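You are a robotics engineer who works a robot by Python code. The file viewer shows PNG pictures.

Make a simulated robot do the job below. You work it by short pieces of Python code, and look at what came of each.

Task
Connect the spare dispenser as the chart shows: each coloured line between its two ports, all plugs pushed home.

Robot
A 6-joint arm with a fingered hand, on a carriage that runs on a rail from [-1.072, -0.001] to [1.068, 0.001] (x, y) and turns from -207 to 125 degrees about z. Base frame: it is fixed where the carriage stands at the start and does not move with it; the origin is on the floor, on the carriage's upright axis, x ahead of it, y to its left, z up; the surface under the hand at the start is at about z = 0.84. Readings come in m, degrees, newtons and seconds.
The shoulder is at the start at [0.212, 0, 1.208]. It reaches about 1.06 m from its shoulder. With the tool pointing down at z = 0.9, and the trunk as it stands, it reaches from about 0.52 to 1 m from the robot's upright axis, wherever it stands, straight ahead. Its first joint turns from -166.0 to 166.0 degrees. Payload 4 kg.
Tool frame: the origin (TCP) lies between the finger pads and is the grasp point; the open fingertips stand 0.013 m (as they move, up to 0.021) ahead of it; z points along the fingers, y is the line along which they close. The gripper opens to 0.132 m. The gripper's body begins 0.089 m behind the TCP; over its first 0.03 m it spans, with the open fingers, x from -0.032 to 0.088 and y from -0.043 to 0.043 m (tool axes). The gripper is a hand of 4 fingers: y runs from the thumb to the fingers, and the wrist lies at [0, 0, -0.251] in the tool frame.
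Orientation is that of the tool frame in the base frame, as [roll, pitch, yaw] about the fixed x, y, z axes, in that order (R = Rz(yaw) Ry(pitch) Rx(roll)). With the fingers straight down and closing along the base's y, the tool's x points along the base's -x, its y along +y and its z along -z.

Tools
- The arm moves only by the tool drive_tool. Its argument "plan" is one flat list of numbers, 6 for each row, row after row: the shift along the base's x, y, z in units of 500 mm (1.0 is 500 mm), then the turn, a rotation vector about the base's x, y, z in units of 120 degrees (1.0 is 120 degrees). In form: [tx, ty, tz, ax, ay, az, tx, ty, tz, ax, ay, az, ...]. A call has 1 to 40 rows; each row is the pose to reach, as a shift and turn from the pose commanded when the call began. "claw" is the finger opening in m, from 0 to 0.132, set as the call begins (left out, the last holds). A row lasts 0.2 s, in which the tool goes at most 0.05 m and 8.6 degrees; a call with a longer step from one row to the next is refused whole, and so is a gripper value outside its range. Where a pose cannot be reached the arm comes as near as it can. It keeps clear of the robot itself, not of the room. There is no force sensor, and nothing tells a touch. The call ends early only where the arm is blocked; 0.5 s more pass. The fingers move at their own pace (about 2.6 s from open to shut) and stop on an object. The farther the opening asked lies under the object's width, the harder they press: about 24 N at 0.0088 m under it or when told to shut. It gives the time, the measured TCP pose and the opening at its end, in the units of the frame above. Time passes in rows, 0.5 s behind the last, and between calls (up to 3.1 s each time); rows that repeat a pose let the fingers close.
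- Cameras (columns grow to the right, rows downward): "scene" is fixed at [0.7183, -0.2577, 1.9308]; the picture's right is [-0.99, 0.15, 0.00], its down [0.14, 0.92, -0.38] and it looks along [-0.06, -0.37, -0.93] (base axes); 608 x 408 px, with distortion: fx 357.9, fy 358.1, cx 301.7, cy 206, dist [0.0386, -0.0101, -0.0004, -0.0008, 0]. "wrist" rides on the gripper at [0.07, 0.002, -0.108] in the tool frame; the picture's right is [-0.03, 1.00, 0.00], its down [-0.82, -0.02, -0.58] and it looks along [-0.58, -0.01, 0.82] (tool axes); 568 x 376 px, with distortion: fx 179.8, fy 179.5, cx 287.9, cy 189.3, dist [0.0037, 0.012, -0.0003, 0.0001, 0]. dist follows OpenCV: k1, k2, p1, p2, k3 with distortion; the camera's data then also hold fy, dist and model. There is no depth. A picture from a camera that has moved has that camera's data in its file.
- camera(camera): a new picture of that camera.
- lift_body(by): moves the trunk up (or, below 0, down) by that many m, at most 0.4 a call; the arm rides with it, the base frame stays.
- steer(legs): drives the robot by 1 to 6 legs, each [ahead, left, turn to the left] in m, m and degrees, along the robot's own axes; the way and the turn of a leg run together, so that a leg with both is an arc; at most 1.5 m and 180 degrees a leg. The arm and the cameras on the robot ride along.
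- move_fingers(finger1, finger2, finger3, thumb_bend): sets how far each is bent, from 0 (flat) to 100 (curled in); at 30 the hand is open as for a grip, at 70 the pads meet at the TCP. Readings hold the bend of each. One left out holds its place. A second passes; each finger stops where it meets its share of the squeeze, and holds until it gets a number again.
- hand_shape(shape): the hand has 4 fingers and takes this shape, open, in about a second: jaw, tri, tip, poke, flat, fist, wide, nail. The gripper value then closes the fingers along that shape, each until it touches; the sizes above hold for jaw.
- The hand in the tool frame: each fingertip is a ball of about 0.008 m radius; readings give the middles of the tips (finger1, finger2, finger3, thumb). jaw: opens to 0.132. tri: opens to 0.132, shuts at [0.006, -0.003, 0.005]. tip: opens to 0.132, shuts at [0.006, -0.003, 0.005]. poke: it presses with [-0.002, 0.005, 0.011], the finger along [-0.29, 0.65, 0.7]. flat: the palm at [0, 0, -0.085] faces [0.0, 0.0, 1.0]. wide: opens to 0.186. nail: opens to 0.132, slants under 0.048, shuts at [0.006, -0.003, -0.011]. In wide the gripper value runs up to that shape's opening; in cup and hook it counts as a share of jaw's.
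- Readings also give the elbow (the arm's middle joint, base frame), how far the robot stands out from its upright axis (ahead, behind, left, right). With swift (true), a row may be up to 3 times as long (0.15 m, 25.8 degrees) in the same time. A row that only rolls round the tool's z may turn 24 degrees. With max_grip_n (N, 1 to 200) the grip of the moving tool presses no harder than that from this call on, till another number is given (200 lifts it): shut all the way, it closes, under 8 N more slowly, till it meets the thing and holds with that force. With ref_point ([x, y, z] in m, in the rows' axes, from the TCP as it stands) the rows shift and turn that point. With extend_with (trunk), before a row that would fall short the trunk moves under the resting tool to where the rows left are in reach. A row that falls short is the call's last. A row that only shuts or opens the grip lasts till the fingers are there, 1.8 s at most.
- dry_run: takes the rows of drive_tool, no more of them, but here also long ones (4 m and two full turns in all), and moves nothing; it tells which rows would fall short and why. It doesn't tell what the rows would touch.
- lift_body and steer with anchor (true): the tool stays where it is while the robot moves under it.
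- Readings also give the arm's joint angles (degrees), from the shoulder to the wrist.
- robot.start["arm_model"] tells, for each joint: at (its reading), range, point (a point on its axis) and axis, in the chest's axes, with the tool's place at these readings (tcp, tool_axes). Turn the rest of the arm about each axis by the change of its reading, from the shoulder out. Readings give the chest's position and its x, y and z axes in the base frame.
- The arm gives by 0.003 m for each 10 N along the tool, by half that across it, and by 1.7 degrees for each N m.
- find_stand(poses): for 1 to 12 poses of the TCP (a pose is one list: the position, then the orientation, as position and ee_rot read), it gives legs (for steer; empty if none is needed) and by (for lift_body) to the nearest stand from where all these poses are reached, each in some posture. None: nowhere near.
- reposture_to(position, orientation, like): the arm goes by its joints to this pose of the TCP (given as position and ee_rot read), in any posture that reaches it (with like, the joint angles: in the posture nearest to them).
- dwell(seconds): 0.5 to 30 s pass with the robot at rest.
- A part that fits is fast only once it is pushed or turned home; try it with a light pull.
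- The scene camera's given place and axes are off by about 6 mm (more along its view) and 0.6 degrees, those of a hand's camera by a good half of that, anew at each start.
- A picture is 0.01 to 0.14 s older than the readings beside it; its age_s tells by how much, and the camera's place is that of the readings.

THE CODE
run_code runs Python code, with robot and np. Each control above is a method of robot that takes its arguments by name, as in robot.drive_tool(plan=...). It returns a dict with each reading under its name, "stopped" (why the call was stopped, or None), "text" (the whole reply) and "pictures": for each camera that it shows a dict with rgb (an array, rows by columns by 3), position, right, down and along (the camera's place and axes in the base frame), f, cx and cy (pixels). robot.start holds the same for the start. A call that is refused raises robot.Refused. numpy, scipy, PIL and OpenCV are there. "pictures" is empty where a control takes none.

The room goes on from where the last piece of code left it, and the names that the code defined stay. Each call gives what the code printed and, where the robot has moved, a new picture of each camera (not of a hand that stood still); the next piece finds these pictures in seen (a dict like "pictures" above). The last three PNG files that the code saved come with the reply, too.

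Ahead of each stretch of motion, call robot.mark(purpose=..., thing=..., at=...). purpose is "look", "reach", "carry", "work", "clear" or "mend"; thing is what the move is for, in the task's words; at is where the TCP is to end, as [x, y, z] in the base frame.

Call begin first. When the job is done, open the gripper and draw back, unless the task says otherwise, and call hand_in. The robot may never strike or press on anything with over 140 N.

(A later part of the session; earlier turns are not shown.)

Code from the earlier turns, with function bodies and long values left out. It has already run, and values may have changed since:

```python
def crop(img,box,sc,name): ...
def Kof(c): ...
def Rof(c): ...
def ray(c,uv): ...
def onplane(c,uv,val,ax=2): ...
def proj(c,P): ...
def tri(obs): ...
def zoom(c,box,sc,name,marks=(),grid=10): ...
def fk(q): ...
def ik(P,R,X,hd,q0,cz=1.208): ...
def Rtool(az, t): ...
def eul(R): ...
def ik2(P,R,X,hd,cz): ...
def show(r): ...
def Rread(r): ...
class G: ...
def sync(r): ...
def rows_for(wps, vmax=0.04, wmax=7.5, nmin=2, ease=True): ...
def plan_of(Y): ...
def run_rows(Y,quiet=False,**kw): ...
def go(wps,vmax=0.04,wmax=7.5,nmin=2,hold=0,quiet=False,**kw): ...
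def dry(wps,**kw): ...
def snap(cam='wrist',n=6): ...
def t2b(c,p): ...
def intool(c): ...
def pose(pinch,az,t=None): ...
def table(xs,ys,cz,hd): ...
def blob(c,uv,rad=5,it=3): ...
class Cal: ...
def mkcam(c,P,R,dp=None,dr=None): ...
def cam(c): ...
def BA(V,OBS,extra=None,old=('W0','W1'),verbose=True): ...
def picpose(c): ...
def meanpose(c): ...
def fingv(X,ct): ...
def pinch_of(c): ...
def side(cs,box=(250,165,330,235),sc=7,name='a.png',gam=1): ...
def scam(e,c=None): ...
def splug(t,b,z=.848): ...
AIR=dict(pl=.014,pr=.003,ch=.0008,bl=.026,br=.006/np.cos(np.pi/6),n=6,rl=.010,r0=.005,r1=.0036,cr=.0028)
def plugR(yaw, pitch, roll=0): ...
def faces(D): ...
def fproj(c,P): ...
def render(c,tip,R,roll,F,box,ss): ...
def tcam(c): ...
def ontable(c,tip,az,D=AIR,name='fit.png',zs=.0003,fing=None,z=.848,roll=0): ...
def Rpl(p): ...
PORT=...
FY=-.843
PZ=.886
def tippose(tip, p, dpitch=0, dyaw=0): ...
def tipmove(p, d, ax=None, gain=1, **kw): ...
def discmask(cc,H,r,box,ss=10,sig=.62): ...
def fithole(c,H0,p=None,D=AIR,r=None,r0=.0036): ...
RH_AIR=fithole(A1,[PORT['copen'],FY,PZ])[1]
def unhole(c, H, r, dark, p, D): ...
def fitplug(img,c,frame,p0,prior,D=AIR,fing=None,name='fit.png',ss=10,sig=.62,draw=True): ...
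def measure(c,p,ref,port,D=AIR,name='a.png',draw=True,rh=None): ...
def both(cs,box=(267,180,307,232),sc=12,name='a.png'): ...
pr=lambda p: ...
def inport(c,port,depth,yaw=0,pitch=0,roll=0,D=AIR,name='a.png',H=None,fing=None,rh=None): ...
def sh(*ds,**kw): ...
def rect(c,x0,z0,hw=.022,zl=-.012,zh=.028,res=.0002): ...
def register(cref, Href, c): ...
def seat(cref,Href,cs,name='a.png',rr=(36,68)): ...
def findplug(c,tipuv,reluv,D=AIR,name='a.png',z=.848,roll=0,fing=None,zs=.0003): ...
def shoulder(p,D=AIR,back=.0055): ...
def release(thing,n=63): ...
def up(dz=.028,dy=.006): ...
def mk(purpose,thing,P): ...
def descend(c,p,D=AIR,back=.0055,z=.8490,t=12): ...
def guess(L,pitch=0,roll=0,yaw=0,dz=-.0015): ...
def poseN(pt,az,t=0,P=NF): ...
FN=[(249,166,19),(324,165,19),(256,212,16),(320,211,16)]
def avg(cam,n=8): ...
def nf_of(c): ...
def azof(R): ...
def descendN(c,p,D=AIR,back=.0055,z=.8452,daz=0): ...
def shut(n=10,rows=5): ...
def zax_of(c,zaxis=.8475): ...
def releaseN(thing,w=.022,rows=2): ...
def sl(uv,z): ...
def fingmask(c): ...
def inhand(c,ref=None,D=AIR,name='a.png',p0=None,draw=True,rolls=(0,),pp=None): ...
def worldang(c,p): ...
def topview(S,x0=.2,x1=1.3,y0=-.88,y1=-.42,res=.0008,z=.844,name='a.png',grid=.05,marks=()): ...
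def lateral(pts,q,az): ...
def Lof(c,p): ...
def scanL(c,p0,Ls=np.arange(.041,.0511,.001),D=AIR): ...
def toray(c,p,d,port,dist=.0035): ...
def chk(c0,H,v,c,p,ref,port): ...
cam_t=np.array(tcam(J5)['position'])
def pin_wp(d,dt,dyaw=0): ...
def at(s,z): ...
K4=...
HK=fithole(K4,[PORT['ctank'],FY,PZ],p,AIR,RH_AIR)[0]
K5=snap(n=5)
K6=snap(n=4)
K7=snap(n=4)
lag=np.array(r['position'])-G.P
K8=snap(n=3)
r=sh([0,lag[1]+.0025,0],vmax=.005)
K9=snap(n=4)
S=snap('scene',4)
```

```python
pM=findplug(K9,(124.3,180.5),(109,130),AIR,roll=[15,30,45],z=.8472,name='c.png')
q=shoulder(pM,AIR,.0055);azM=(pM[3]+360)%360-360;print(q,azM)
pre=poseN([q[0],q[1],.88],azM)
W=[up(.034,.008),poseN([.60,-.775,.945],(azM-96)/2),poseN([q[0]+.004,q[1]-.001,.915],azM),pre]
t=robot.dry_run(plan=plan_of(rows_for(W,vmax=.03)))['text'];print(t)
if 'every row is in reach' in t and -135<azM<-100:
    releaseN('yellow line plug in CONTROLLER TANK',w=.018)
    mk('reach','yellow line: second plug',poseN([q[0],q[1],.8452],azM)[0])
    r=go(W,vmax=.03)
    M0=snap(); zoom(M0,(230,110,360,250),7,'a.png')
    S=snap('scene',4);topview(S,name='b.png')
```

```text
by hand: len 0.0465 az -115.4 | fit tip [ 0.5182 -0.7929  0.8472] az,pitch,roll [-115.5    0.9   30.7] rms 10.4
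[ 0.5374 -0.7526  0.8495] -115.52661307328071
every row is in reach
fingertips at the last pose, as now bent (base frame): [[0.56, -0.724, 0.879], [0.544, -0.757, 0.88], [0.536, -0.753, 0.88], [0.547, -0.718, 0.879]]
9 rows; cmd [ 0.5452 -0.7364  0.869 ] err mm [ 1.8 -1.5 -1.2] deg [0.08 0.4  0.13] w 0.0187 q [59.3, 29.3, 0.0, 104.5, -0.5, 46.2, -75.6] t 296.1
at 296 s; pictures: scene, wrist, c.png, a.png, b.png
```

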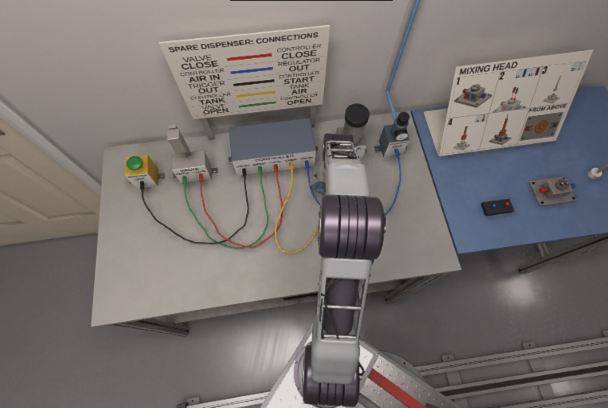

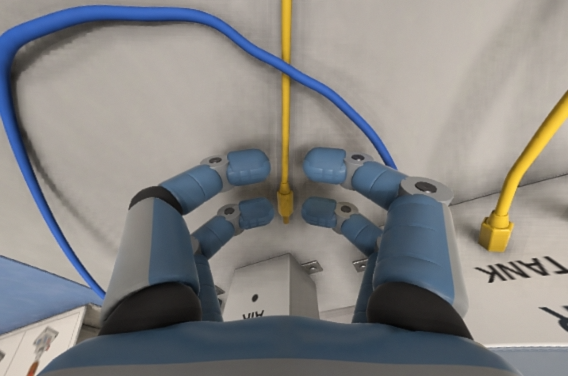

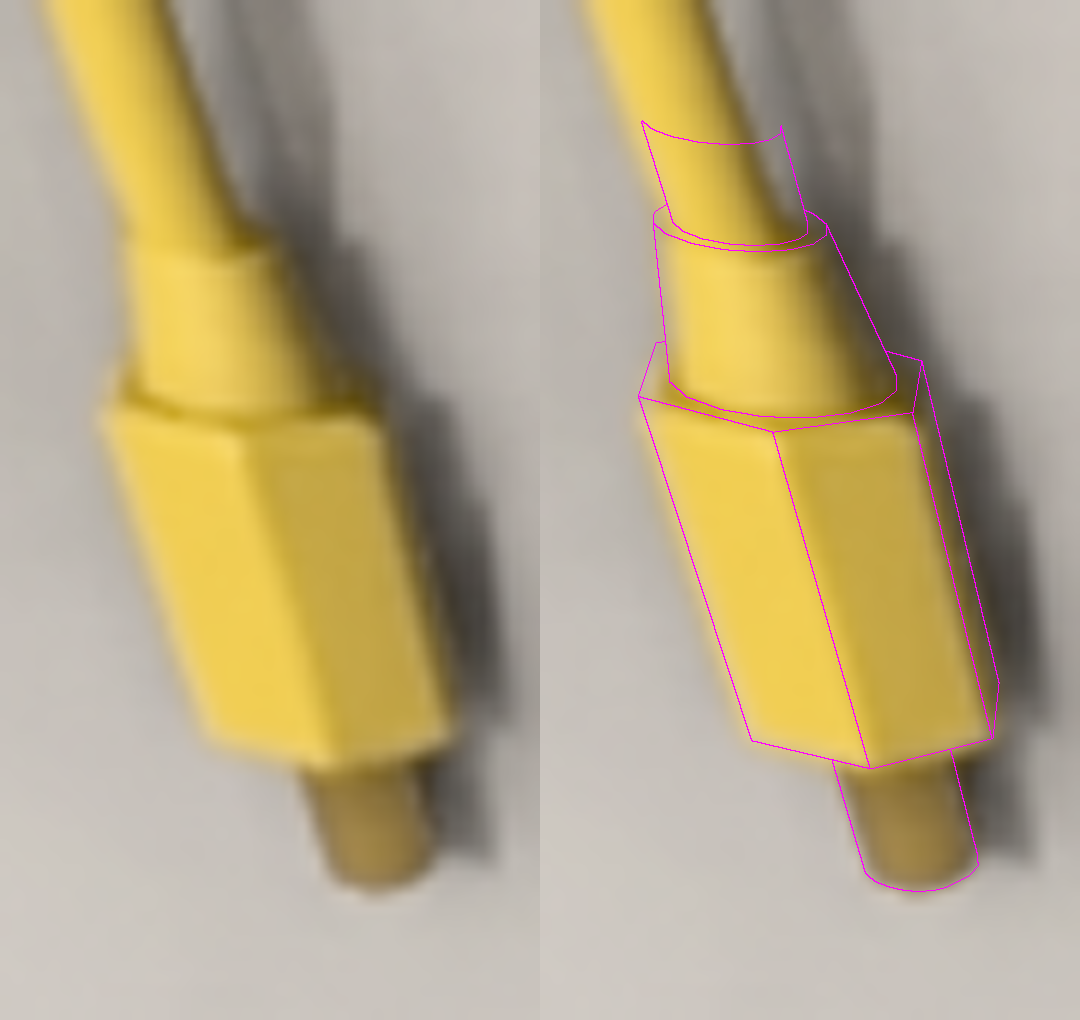

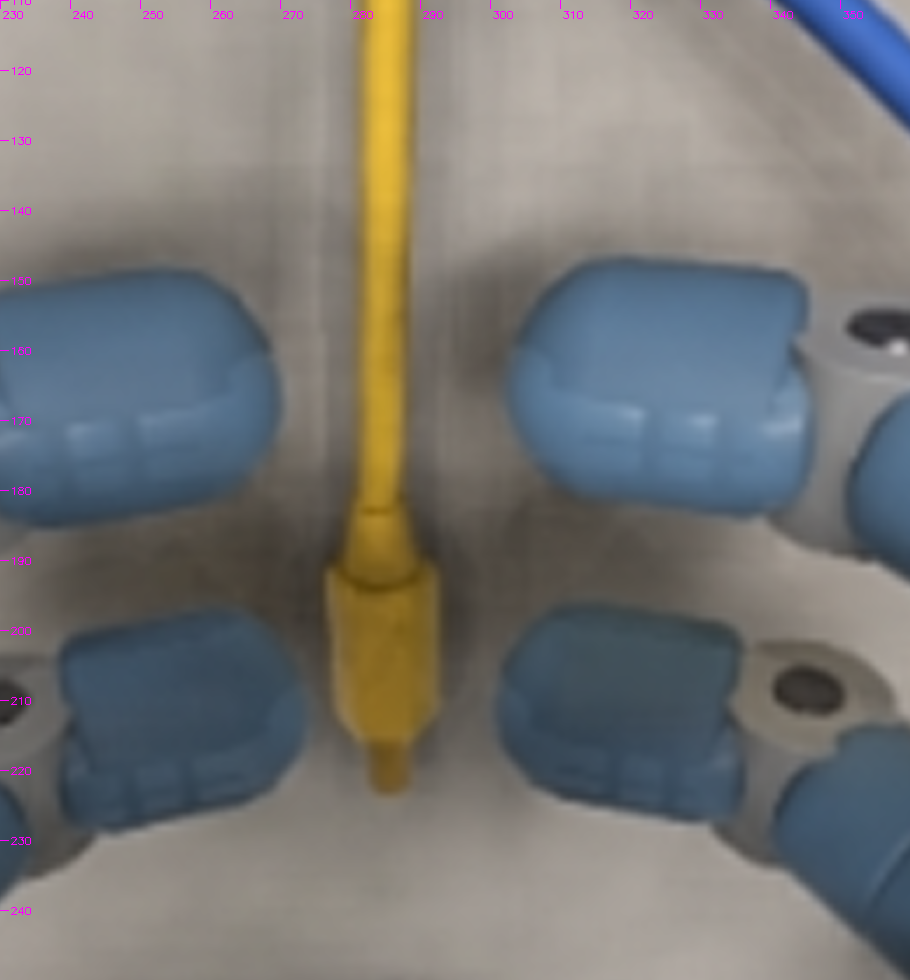

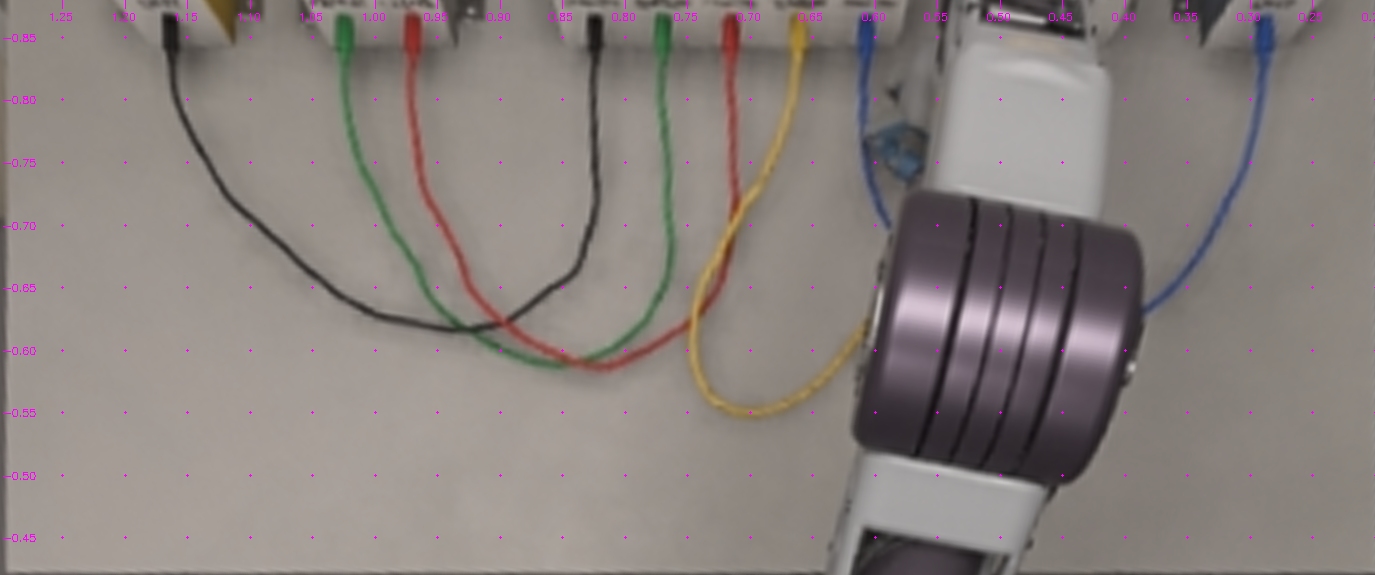

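```python
pM=findplug(M0,(285.5,222.3),(284.3,182.5),AIR,roll=[15,30,45],fing=FN,z=.8472)
r=descendN(M0,pM,back=.0055,z=.8447)
M1=snap(); zoom(M1,(230,140,350,270),7,'b.png');print(r['fingertips'])
```

```text
by hand: len 0.048 az -116.0 | fit tip [ 0.5175 -0.7912  0.8472] az,pitch,roll [-115.4    0.2   28.7] rms 6.1
5 rows; cmd [ 0.5428 -0.7342  0.8337] err mm [ 0.7 -1.1  1.9] deg [0.08 0.4  0.12] w 0.0195 q [59.6, 31.9, 0.0, 106.0, -0.6, 42.1, -75.9] t 297.6
[[0.0181, 0.0166, -0.0112], [-0.0183, 0.0178, -0.011], [-0.0176, -0.0172, -0.0104], [0.0189, -0.017, -0.0114]]
at 298 s; pictures: scene, wrist, a.png, b.png
```

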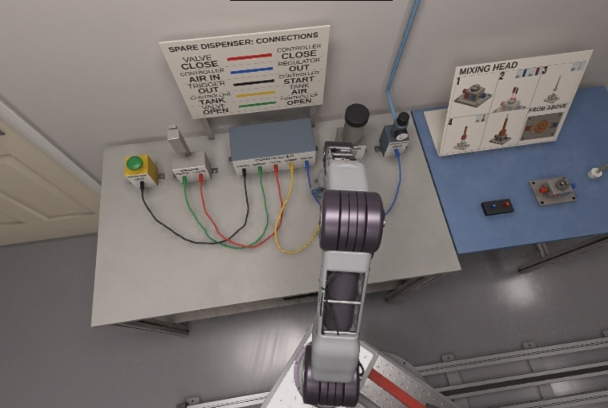

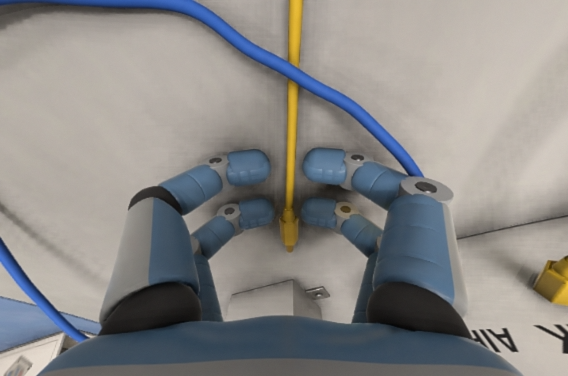

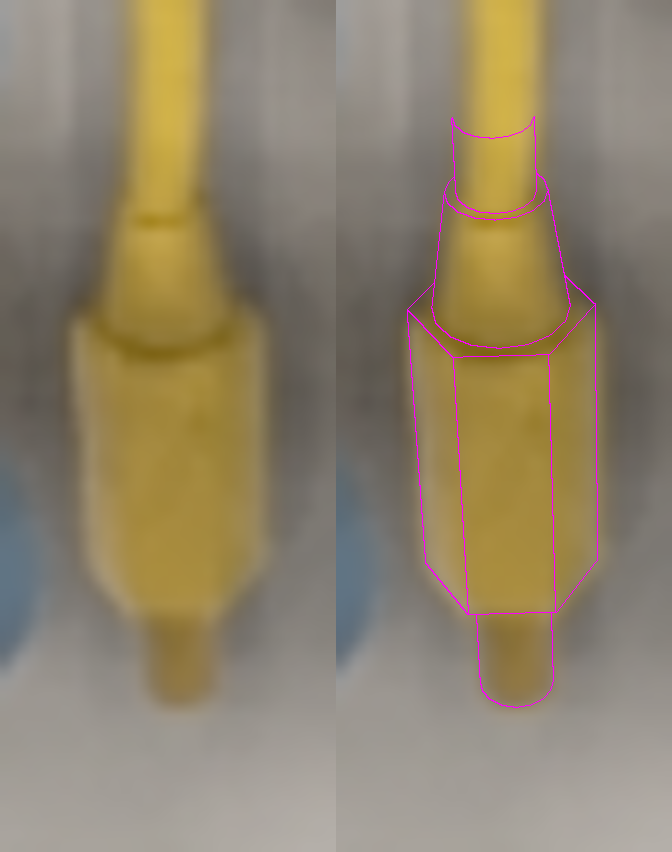

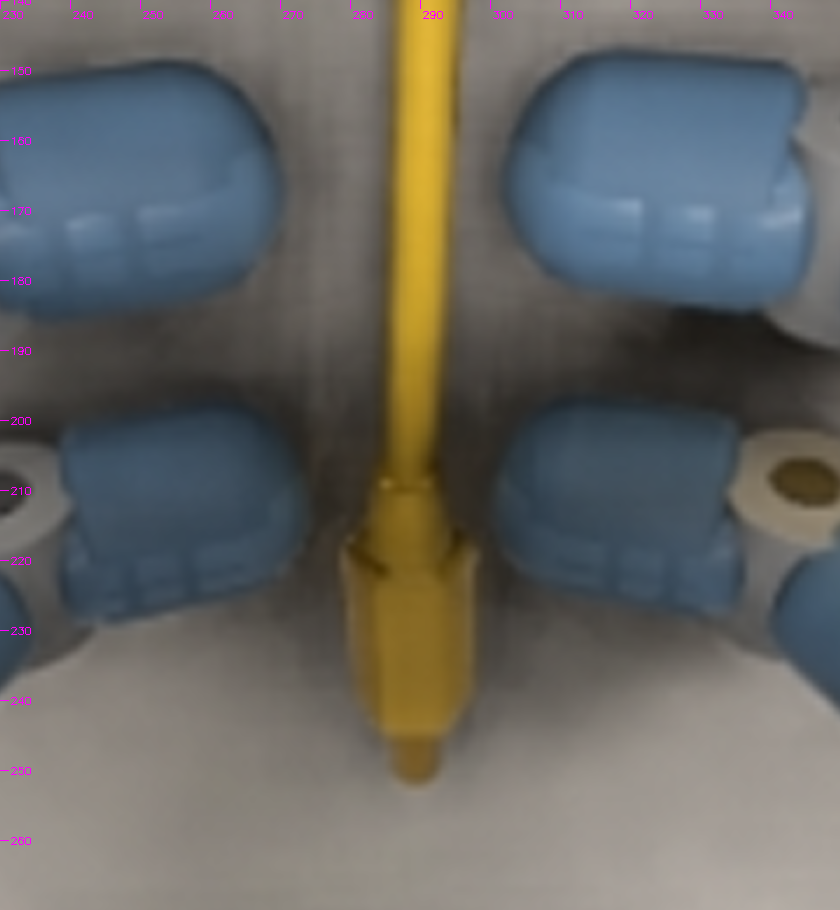

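```python
shut(12,4)
mk('carry','yellow line: second plug to TANK AIR',poseN([PORT['tank'],FY+.06,PZ],-90)[0])
r=sh([0,0,.009],[-.008,0,.028],vmax=.008)
M2=snap()
zoom(M2,(230,140,350,270),7,'b.png')
print(r['fingertips'])
G.pp=(-1,3);refM=np.array([-.046,0,.002])
p,ref=inhand(M2,refM,AIR,p0=guess(.046,0,0,0),rolls=(0,15,30,45))
```

```text
4 rows; cmd [ 0.5428 -0.7342  0.8337] err mm [ 1.1 -1.3  4.4] deg [-0.01  0.45  0.12] w 0.0002 q [59.7, 31.7, 0.0, 105.9, -0.6, 42.3, -75.9] t 298.9
0.0002 [[0.0175, 0.0089, -0.0099], [-0.0181, 0.0089, -0.0098], [-0.0175, -0.0084, -0.009], [0.0177, -0.0079, -0.0103]]
6 rows; cmd [ 0.5348 -0.7342  0.8617] err mm [ 0.3 -0.1 -0.1] deg [0.08 0.4  0.12] w 0.0002 q [60.4, 29.8, 0.0, 104.9, -0.6, 45.3, -76.7] t 300.5
[[0.0175, 0.0089, -0.0099], [-0.0182, 0.0059, -0.0116], [-0.018, -0.006, -0.0116], [0.0175, -0.0088, -0.0101]]
tip mm (from pinch) [45.9  4.4 -0.5] yaw/pitch/roll [ 3.8 -1.7 26.2] pinch in plug [-46.1  -1.5  -0.9] rms 5.5 px [293.78 250.25]
at 301 s; pictures: scene, wrist, b.png, a.png
```

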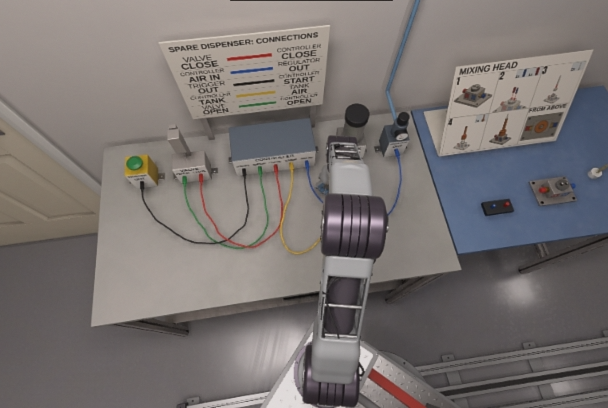

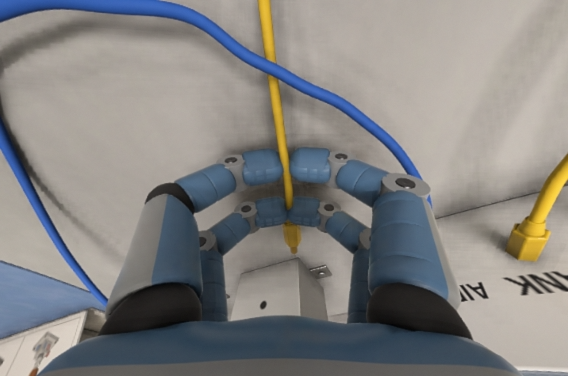

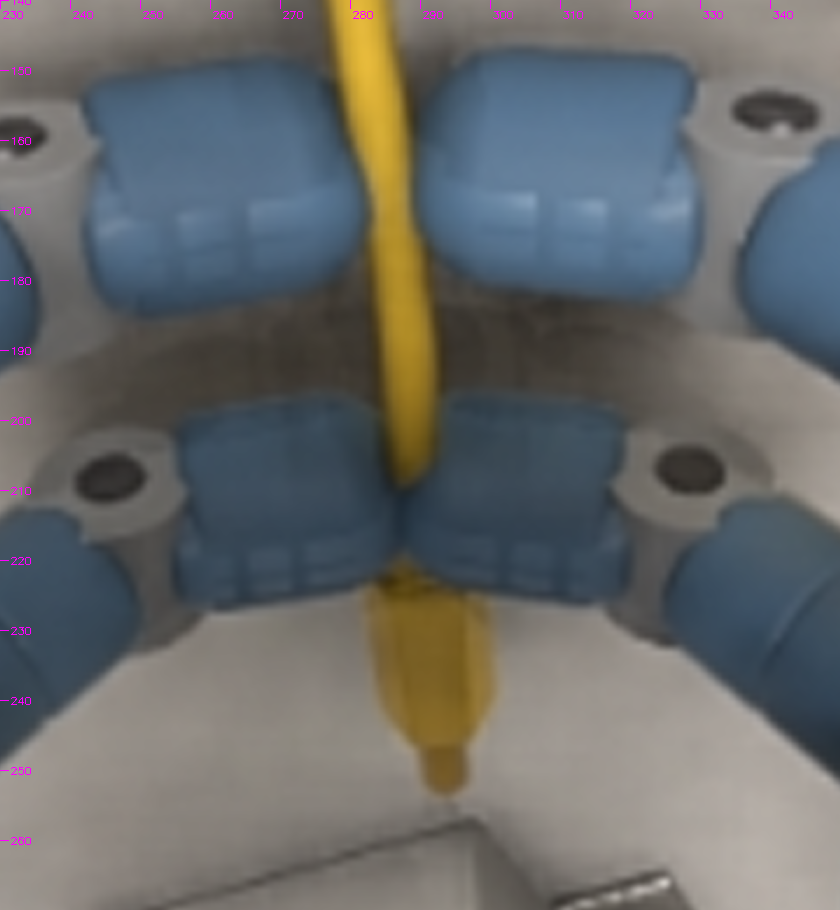

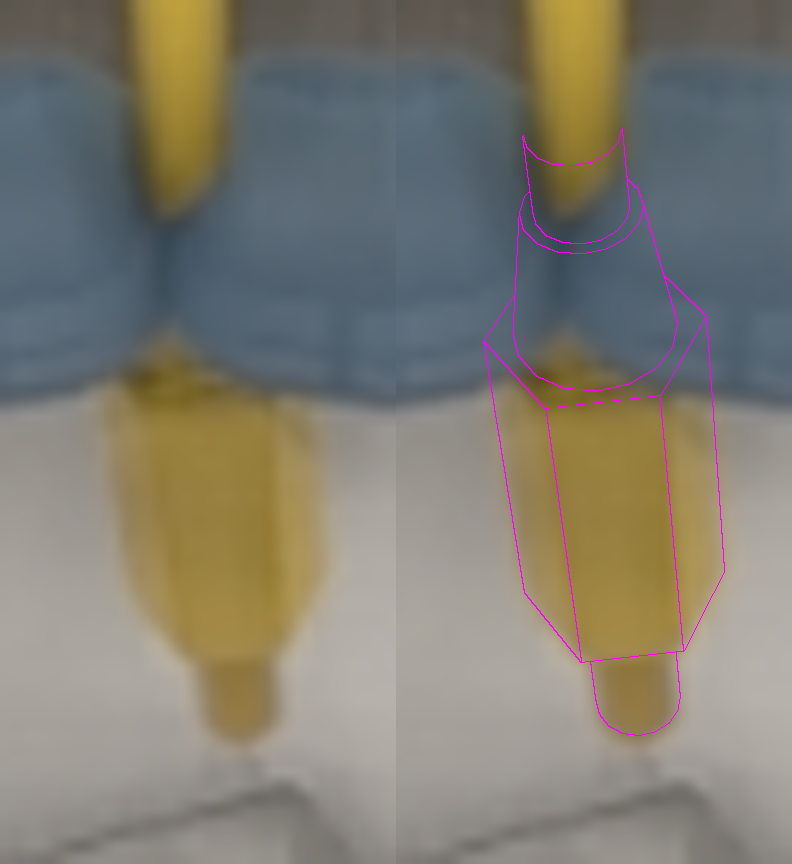

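```python
PORT['tank']=.4545
T=tippose([PORT['tank'],FY+.013,PZ+.0005],p,dpitch=1)
print(azof(T[1]),T[0],'t',-np.degrees(np.arcsin(T[1][1,2])))
W=[(T[0]+[.02,.02,.004],Rtool(-100,2)),T]
mk('carry','yellow line: second plug to TANK AIR',T[0])
r=go(W,vmax=.022)
M3=snap()
p,d,ax=measure(M3,p,refM,'tank',AIR)
zoom(M3,(220,170,350,320),6,'b.png')
```

```text
-93.75858775164411 [ 0.4543 -0.7665  0.873 ] t 2.6863908807583896
6 rows; cmd [ 0.4543 -0.7665  0.873 ] err mm [ 1.2 -1.3 -1.6] deg [-0.1   0.28 -0.05] w 0.0002 q [67.7, 33.6, 0.0, 95.9, 0.8, 47.8, -106.5] t 302.1
tip mm (from pinch) [45.9  4.4  0.2] yaw/pitch/roll [ 3.6 -0.3 25.2] pinch in plug [-46.   -1.5  -0.4] rms 7.3 px [293.74 250.85]
hole px [292.79 258.09] [ 0.454  -0.843   0.8858] rms 4.0 | tip-hole mm [ 1.7 12.   0.4] | world yaw,pitch -0.2 2.6 | tip(cmd)-tip [-1.2  1.1  1. ]
at 302 s; pictures: scene, wrist, a.png, b.png
```

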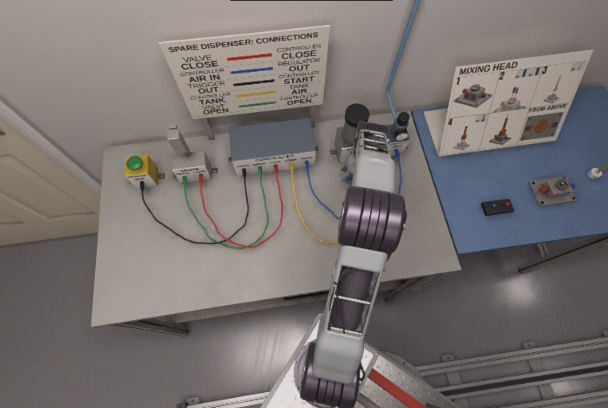

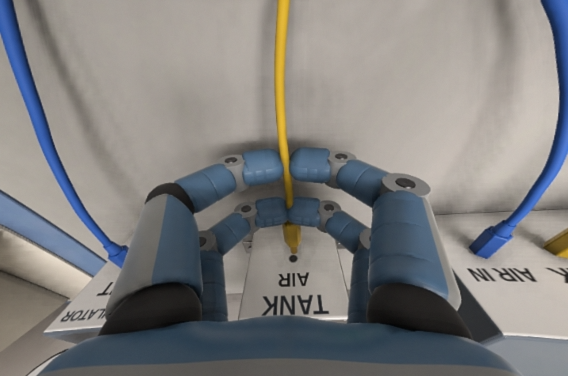

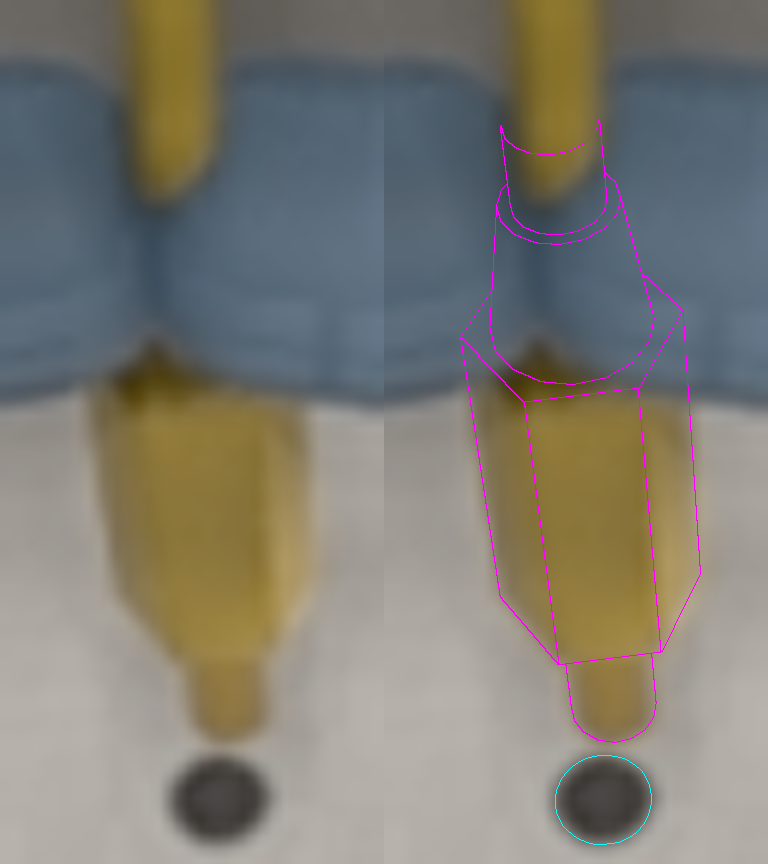

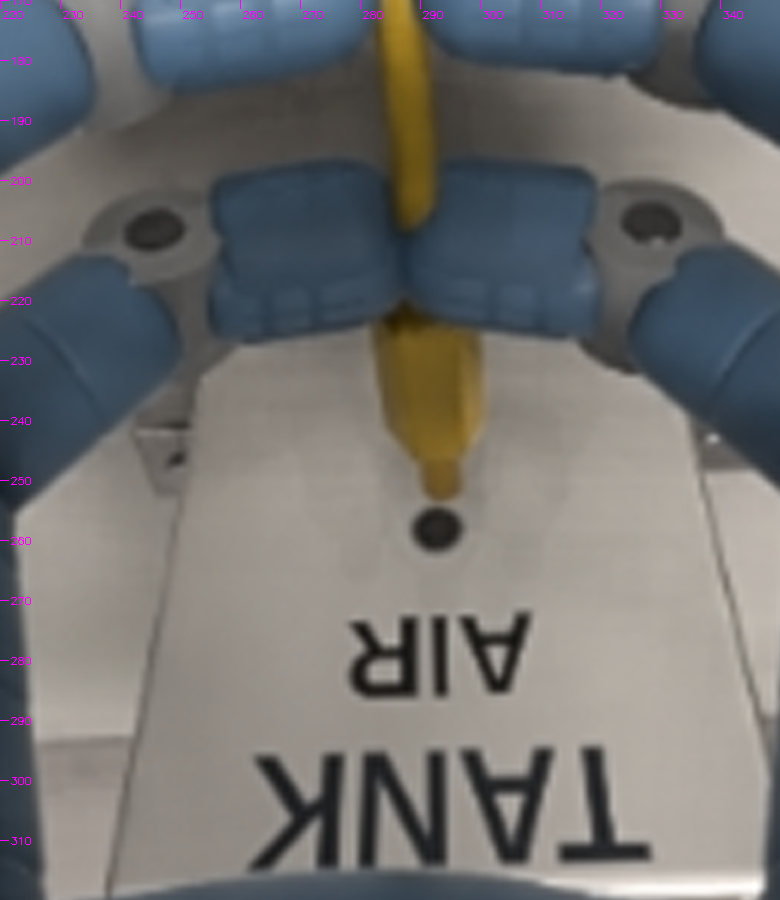

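```python
HM=fithole(M3,[PORT['tank'],FY,PZ],p,AIR,RH_AIR)[0]
v=G.R@(cam_t-p[:3]);v=v/v[1];print('ray',v)
r=go([tipmove(p,v*.0038+[.0003,0,-.0001]-d)],vmax=.008)
M4=snap(n=5)
p,d=chk(M3,HM,v,M4,p,refM,'tank')
```

```text
ray [0.0488 1.     0.6409]
3 rows; cmd [ 0.4531 -0.7747  0.8749] err mm [ 1.  -1.1 -0.7] deg [-0.    0.28 -0.05] w 0.0002 q [67.6, 34.2, 0.0, 94.4, 0.7, 48.7, -106.2] t 303.0
tip mm (from pinch) [45.9  4.3  0.3] yaw/pitch/roll [ 3.4  0.3 24.9] pinch in plug [-46.1  -1.6  -0. ] rms 6.6 px [293.63 250.95]
hole px [293.94 252.3 ] [ 0.4541 -0.843   0.8871] rms 4.5 | tip-hole mm [0.  4.9 1.8] | world yaw,pitch -0.5 3.1 | tip(cmd)-tip [-1.  -0.1  0.3]
registered tip-hole [-0.   4.9  1.9] off ray [-0.3  0.  -1.2]
at 303 s; pictures: scene, wrist, a.png
```

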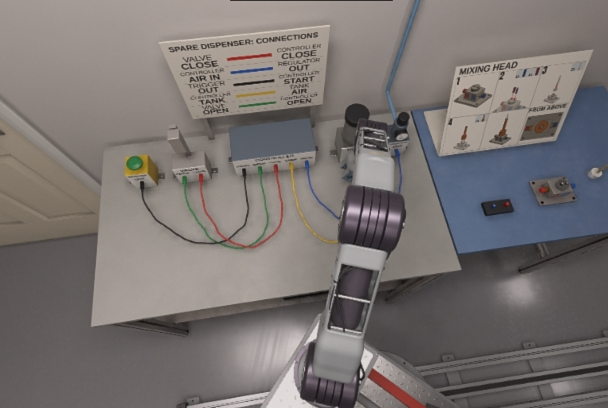

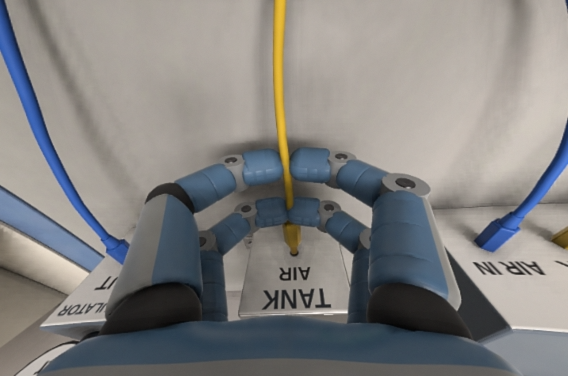

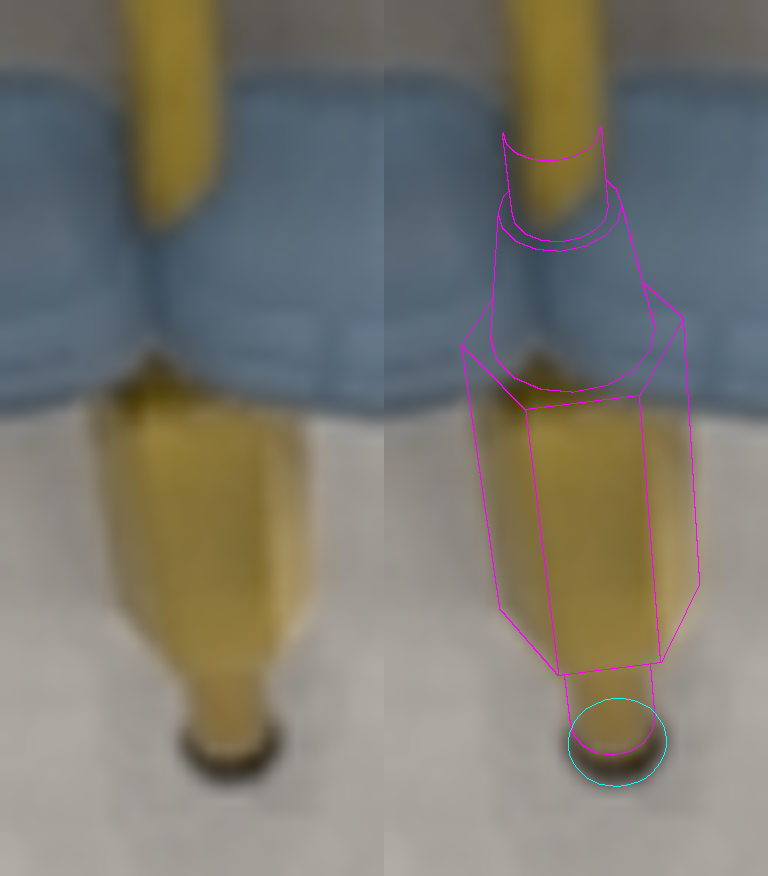

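```python
mk('work','yellow line: push plug home in TANK AIR',G.P+[0,-.027,-.001])
r=sh([.0001,-.003,-.0008],[0,-.0052,-.0019],[0,-.009,-.0019],vmax=.003)
M5=snap(n=4)
seat(M3,HM,[M4,M5])
both([M4,M5],(282,238,306,264),20,'b.png')
```

```text
5 rows; cmd [ 0.4531 -0.7837  0.873 ] err mm [ 2.   0.5 -0.6] deg [-0.    0.28 -0.05] w 0.0002 q [67.2, 35.3, 0.0, 92.8, 0.7, 49.1, -105.9] t 304.5
[ 0.4542 -0.843   0.887 ] 0.97 pinch [ 0.453  -0.792   0.8864]
[ 0.4544 -0.843   0.8868] 0.99 pinch [ 0.454  -0.8003  0.8846]
at 304 s; pictures: scene, wrist, a.png, b.png
```

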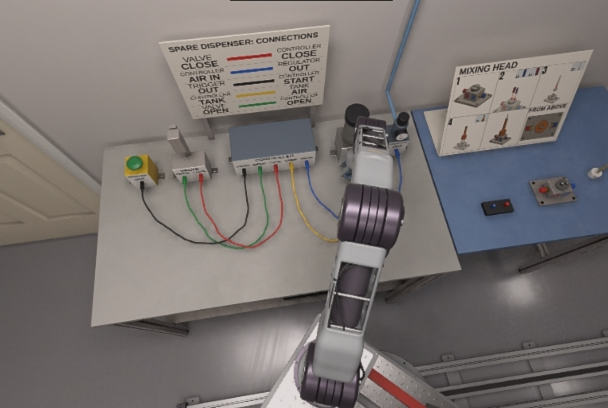

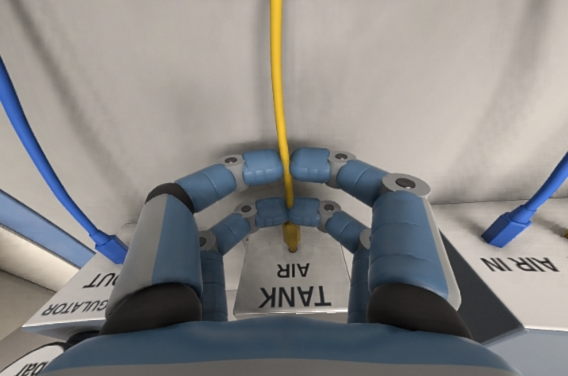

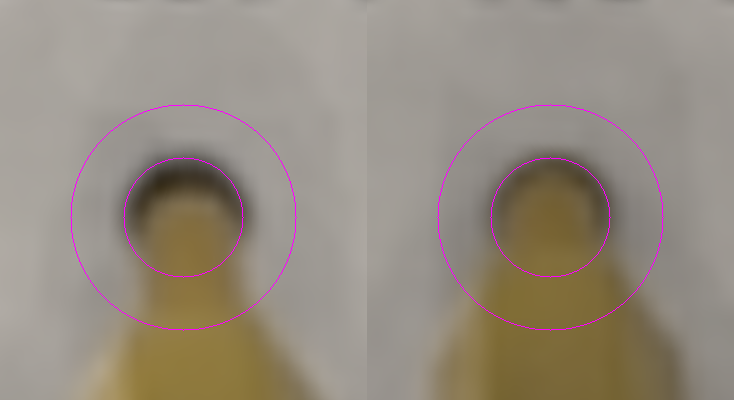

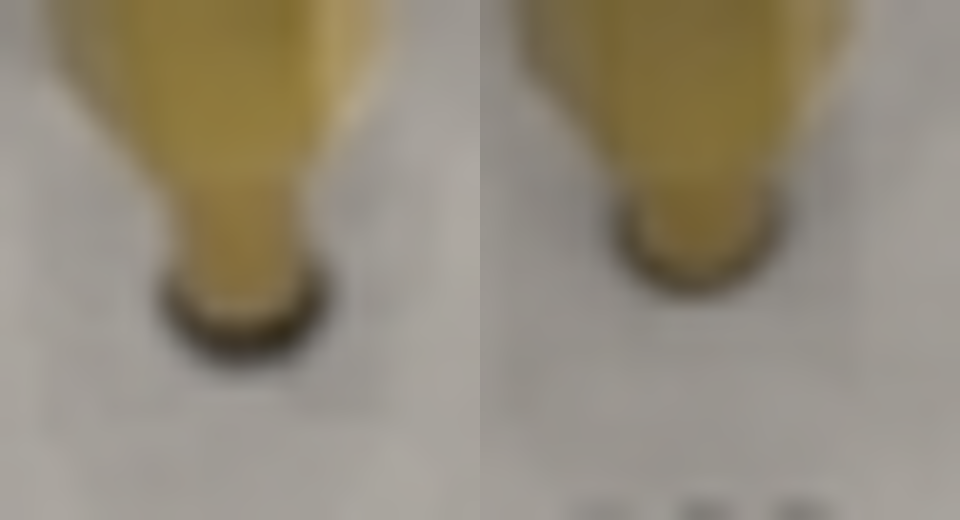

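```python
r=sh([0,-.005,.0012],[-.0003,-.0188,.0018],vmax=.004,max_grip_n=200)
print('lag',(np.array(r['position'])-G.P)*1e3)
M6=snap(n=4)
seat(M3,HM,[M5,M6])
both([M5,M6],(260,195,325,265),8,'b.png')
```

```text
7 rows; cmd [ 0.4528 -0.8025  0.8748] err mm [ 0.6  6.6 -1. ] deg [ 0.1   0.27 -0.15] w 0.0002 q [67.0, 36.8, 0.0, 89.9, 0.7, 50.8, -105.6] t 306.0
lag [ 0.6308  6.5828 -1.0215]
[ 0.4544 -0.843   0.8868] 0.99 pinch [ 0.454  -0.8003  0.8846]
[ 0.4544 -0.843   0.8866] 0.96 pinch [ 0.453  -0.813   0.8851]
at 306 s; pictures: scene, wrist, a.png, b.png
```

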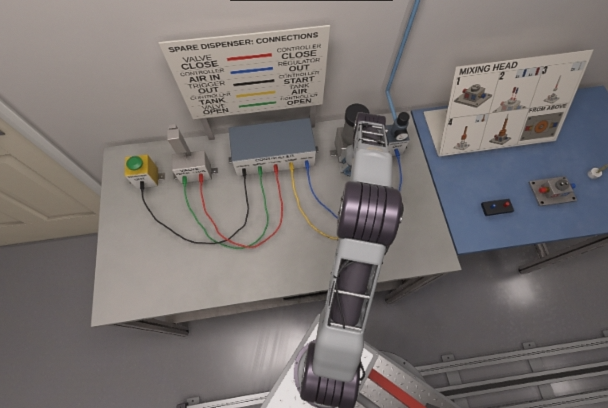

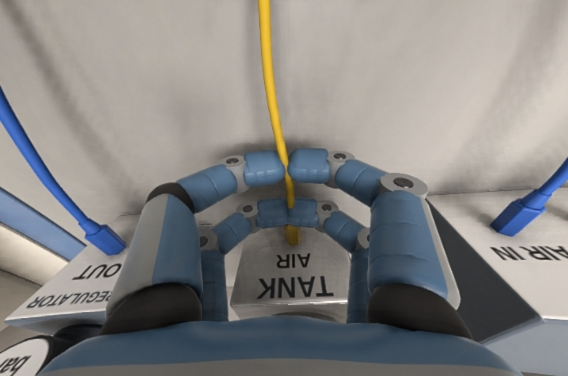

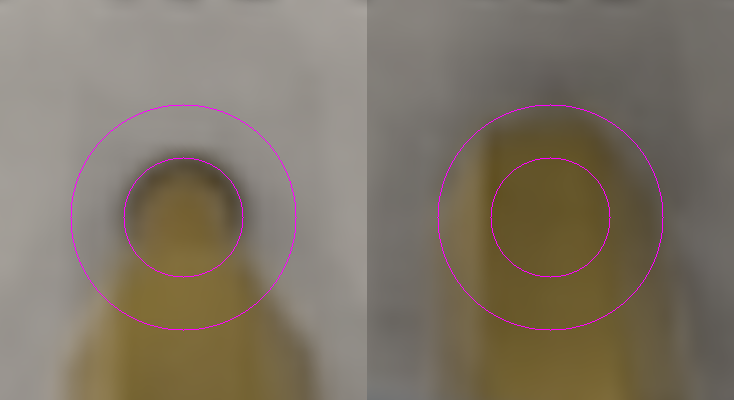

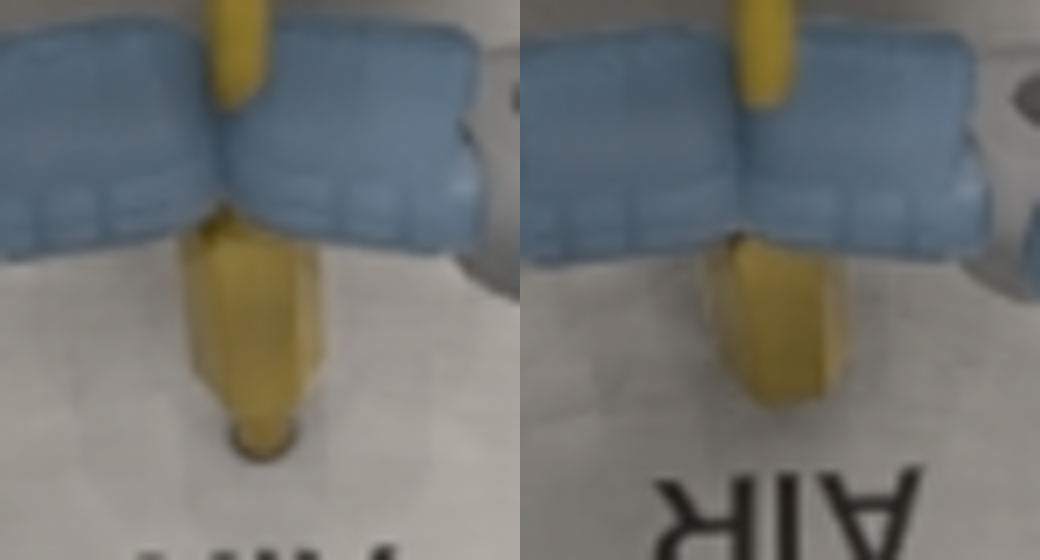

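```python
r=sh([0,-.0018,0],vmax=.004)
lag=np.array(r['position'])-G.P;print('lag',lag*1e3)
M7=snap(n=3)
mk('work','yellow line: light pull on plug in TANK AIR',G.P+[0,lag[1]+.0025,0])
r=sh([0,lag[1]+.0025,0],vmax=.005)
print('lag',(np.array(r['position'])-G.P)*1e3)
M8=snap(n=4)
seat(M3,HM,[M6,M7,M8])
zoom(M8,(60,200,160,290),9,'b.png');zoom(M8,(470,170,568,260),9,'c.png')
```

```text
2 rows; cmd [ 0.4528 -0.8043  0.8748] err mm [ 0.6  8.3 -1.1] deg [ 0.1   0.27 -0.15] w 0.0002 q [67.0, 36.8, 0.0, 90.0, 0.8, 50.8, -105.7] t 306.5
lag [ 0.6308  8.2828 -1.1215]
4 rows; cmd [ 0.4528 -0.7935  0.8748] err mm [-0.8 -0.3 -2.3] deg [-0.19  0.39 -0.16] w 0.0002 q [67.1, 36.3, 0.0, 90.7, 0.7, 50.1, -105.8] t 307.6
lag [-0.7692 -0.3    -2.3215]
[ 0.4544 -0.843   0.8866] 0.96 pinch [ 0.453  -0.813   0.8851]
[ 0.4546 -0.843   0.8868] 0.96 pinch [ 0.4529 -0.8132  0.885 ]
[ 0.4534 -0.843   0.8858] 0.96 pinch [ 0.4514 -0.8113  0.8845]
at 308 s; pictures: scene, wrist, a.png, b.png, c.png
```

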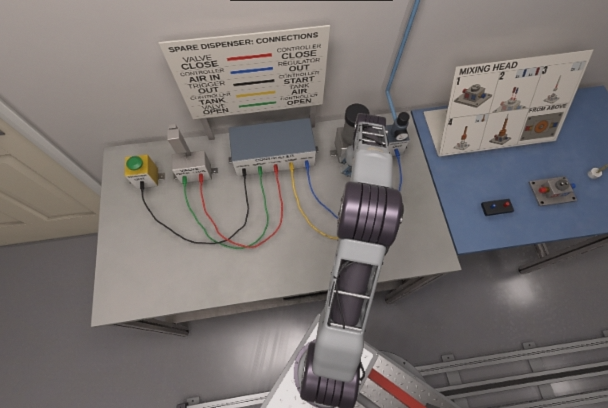

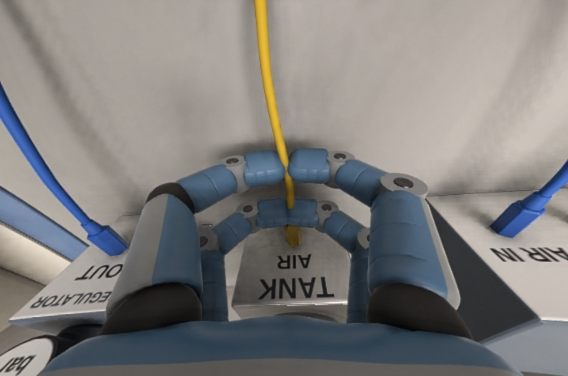

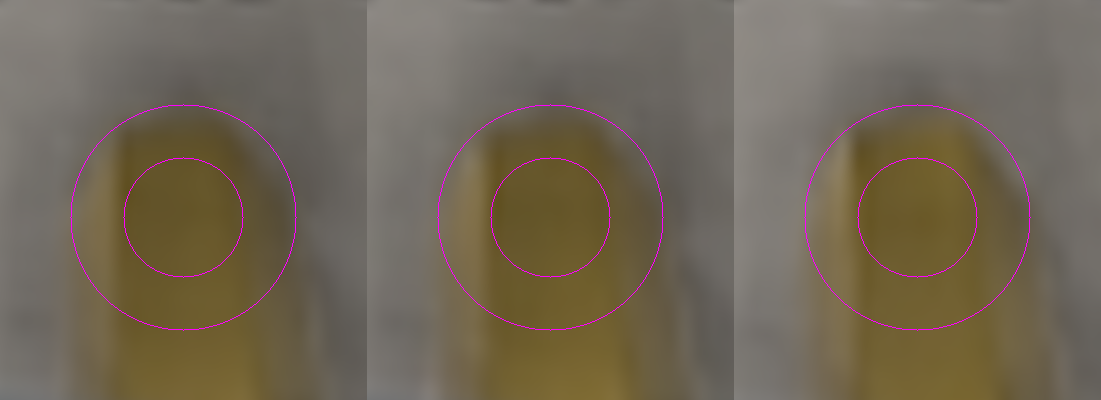

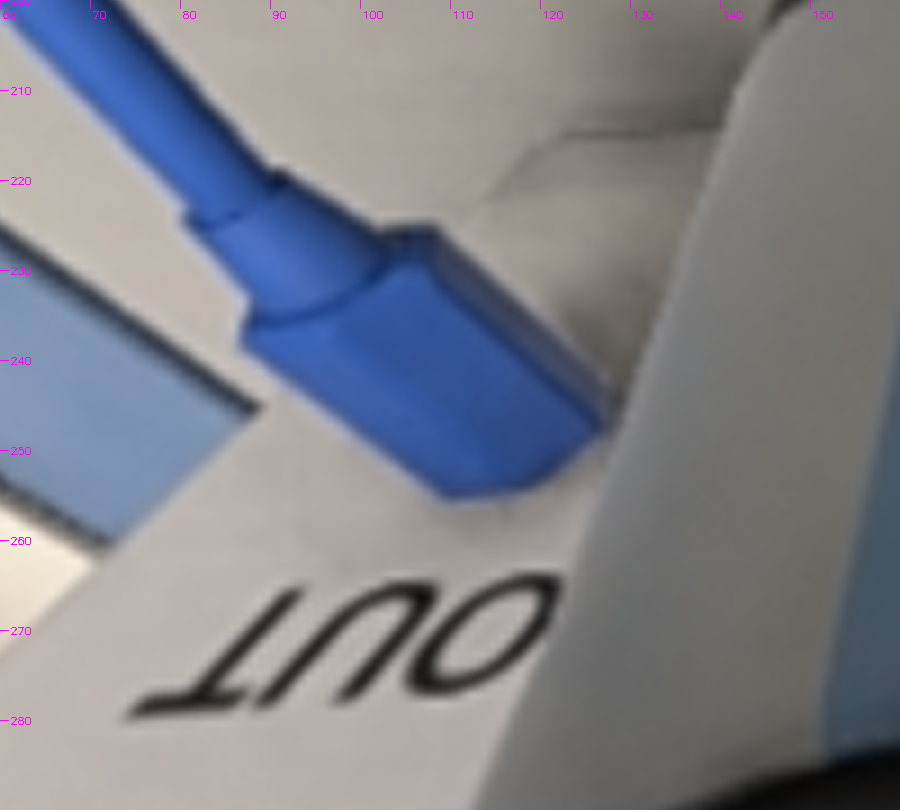

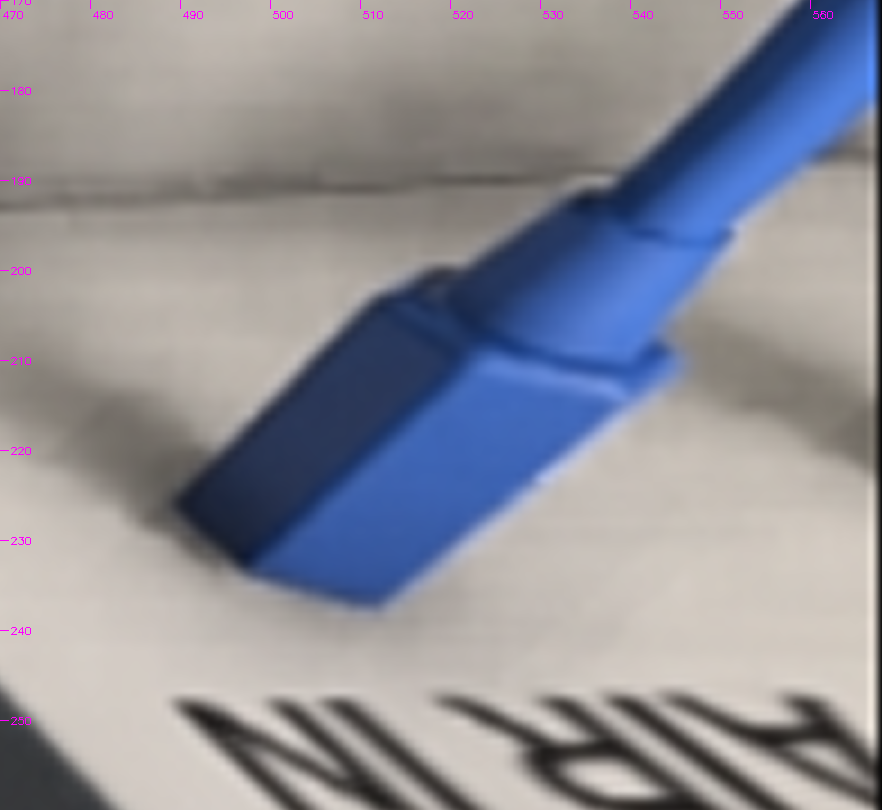

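```python
end=poseN([.50,-.56,1.03],-90)
mk('clear','yellow line plug in TANK AIR',end[0])
run_rows(np.zeros((2,6)),claw=.022,quiet=True)
Y=rows_for([up(.032,.01),poseN([.47,-.70,.985],-92,1),end],vmax=.04)
t=robot.dry_run(plan=plan_of(Y))['text'];print(t)
r=run_rows(Y,claw=.04)
N0=snap();S=snap('scene',8)
topview(S,y0=-.92,name='a.png');zoom(S,(110,15,430,200),4,'b.png');zoom(N0,(100,150,568,330),3,'c.png')
```

```text
every row is in reach
fingertips at the last pose, as now bent (base frame): [[0.52, -0.525, 1.029], [0.521, -0.561, 1.029], [0.481, -0.561, 1.03], [0.482, -0.525, 1.03]]
10 rows; cmd [ 0.5   -0.542  1.019] err mm [ 1.5 -1.6 -0.1] deg [-0.4  0.1  0.2] w 0.0379 q [72.5, -2.3, 0.0, 122.6, 0.0, 59.3, -114.7] t 311.2
at 311 s; pictures: scene, wrist, a.png, b.png, c.png
```

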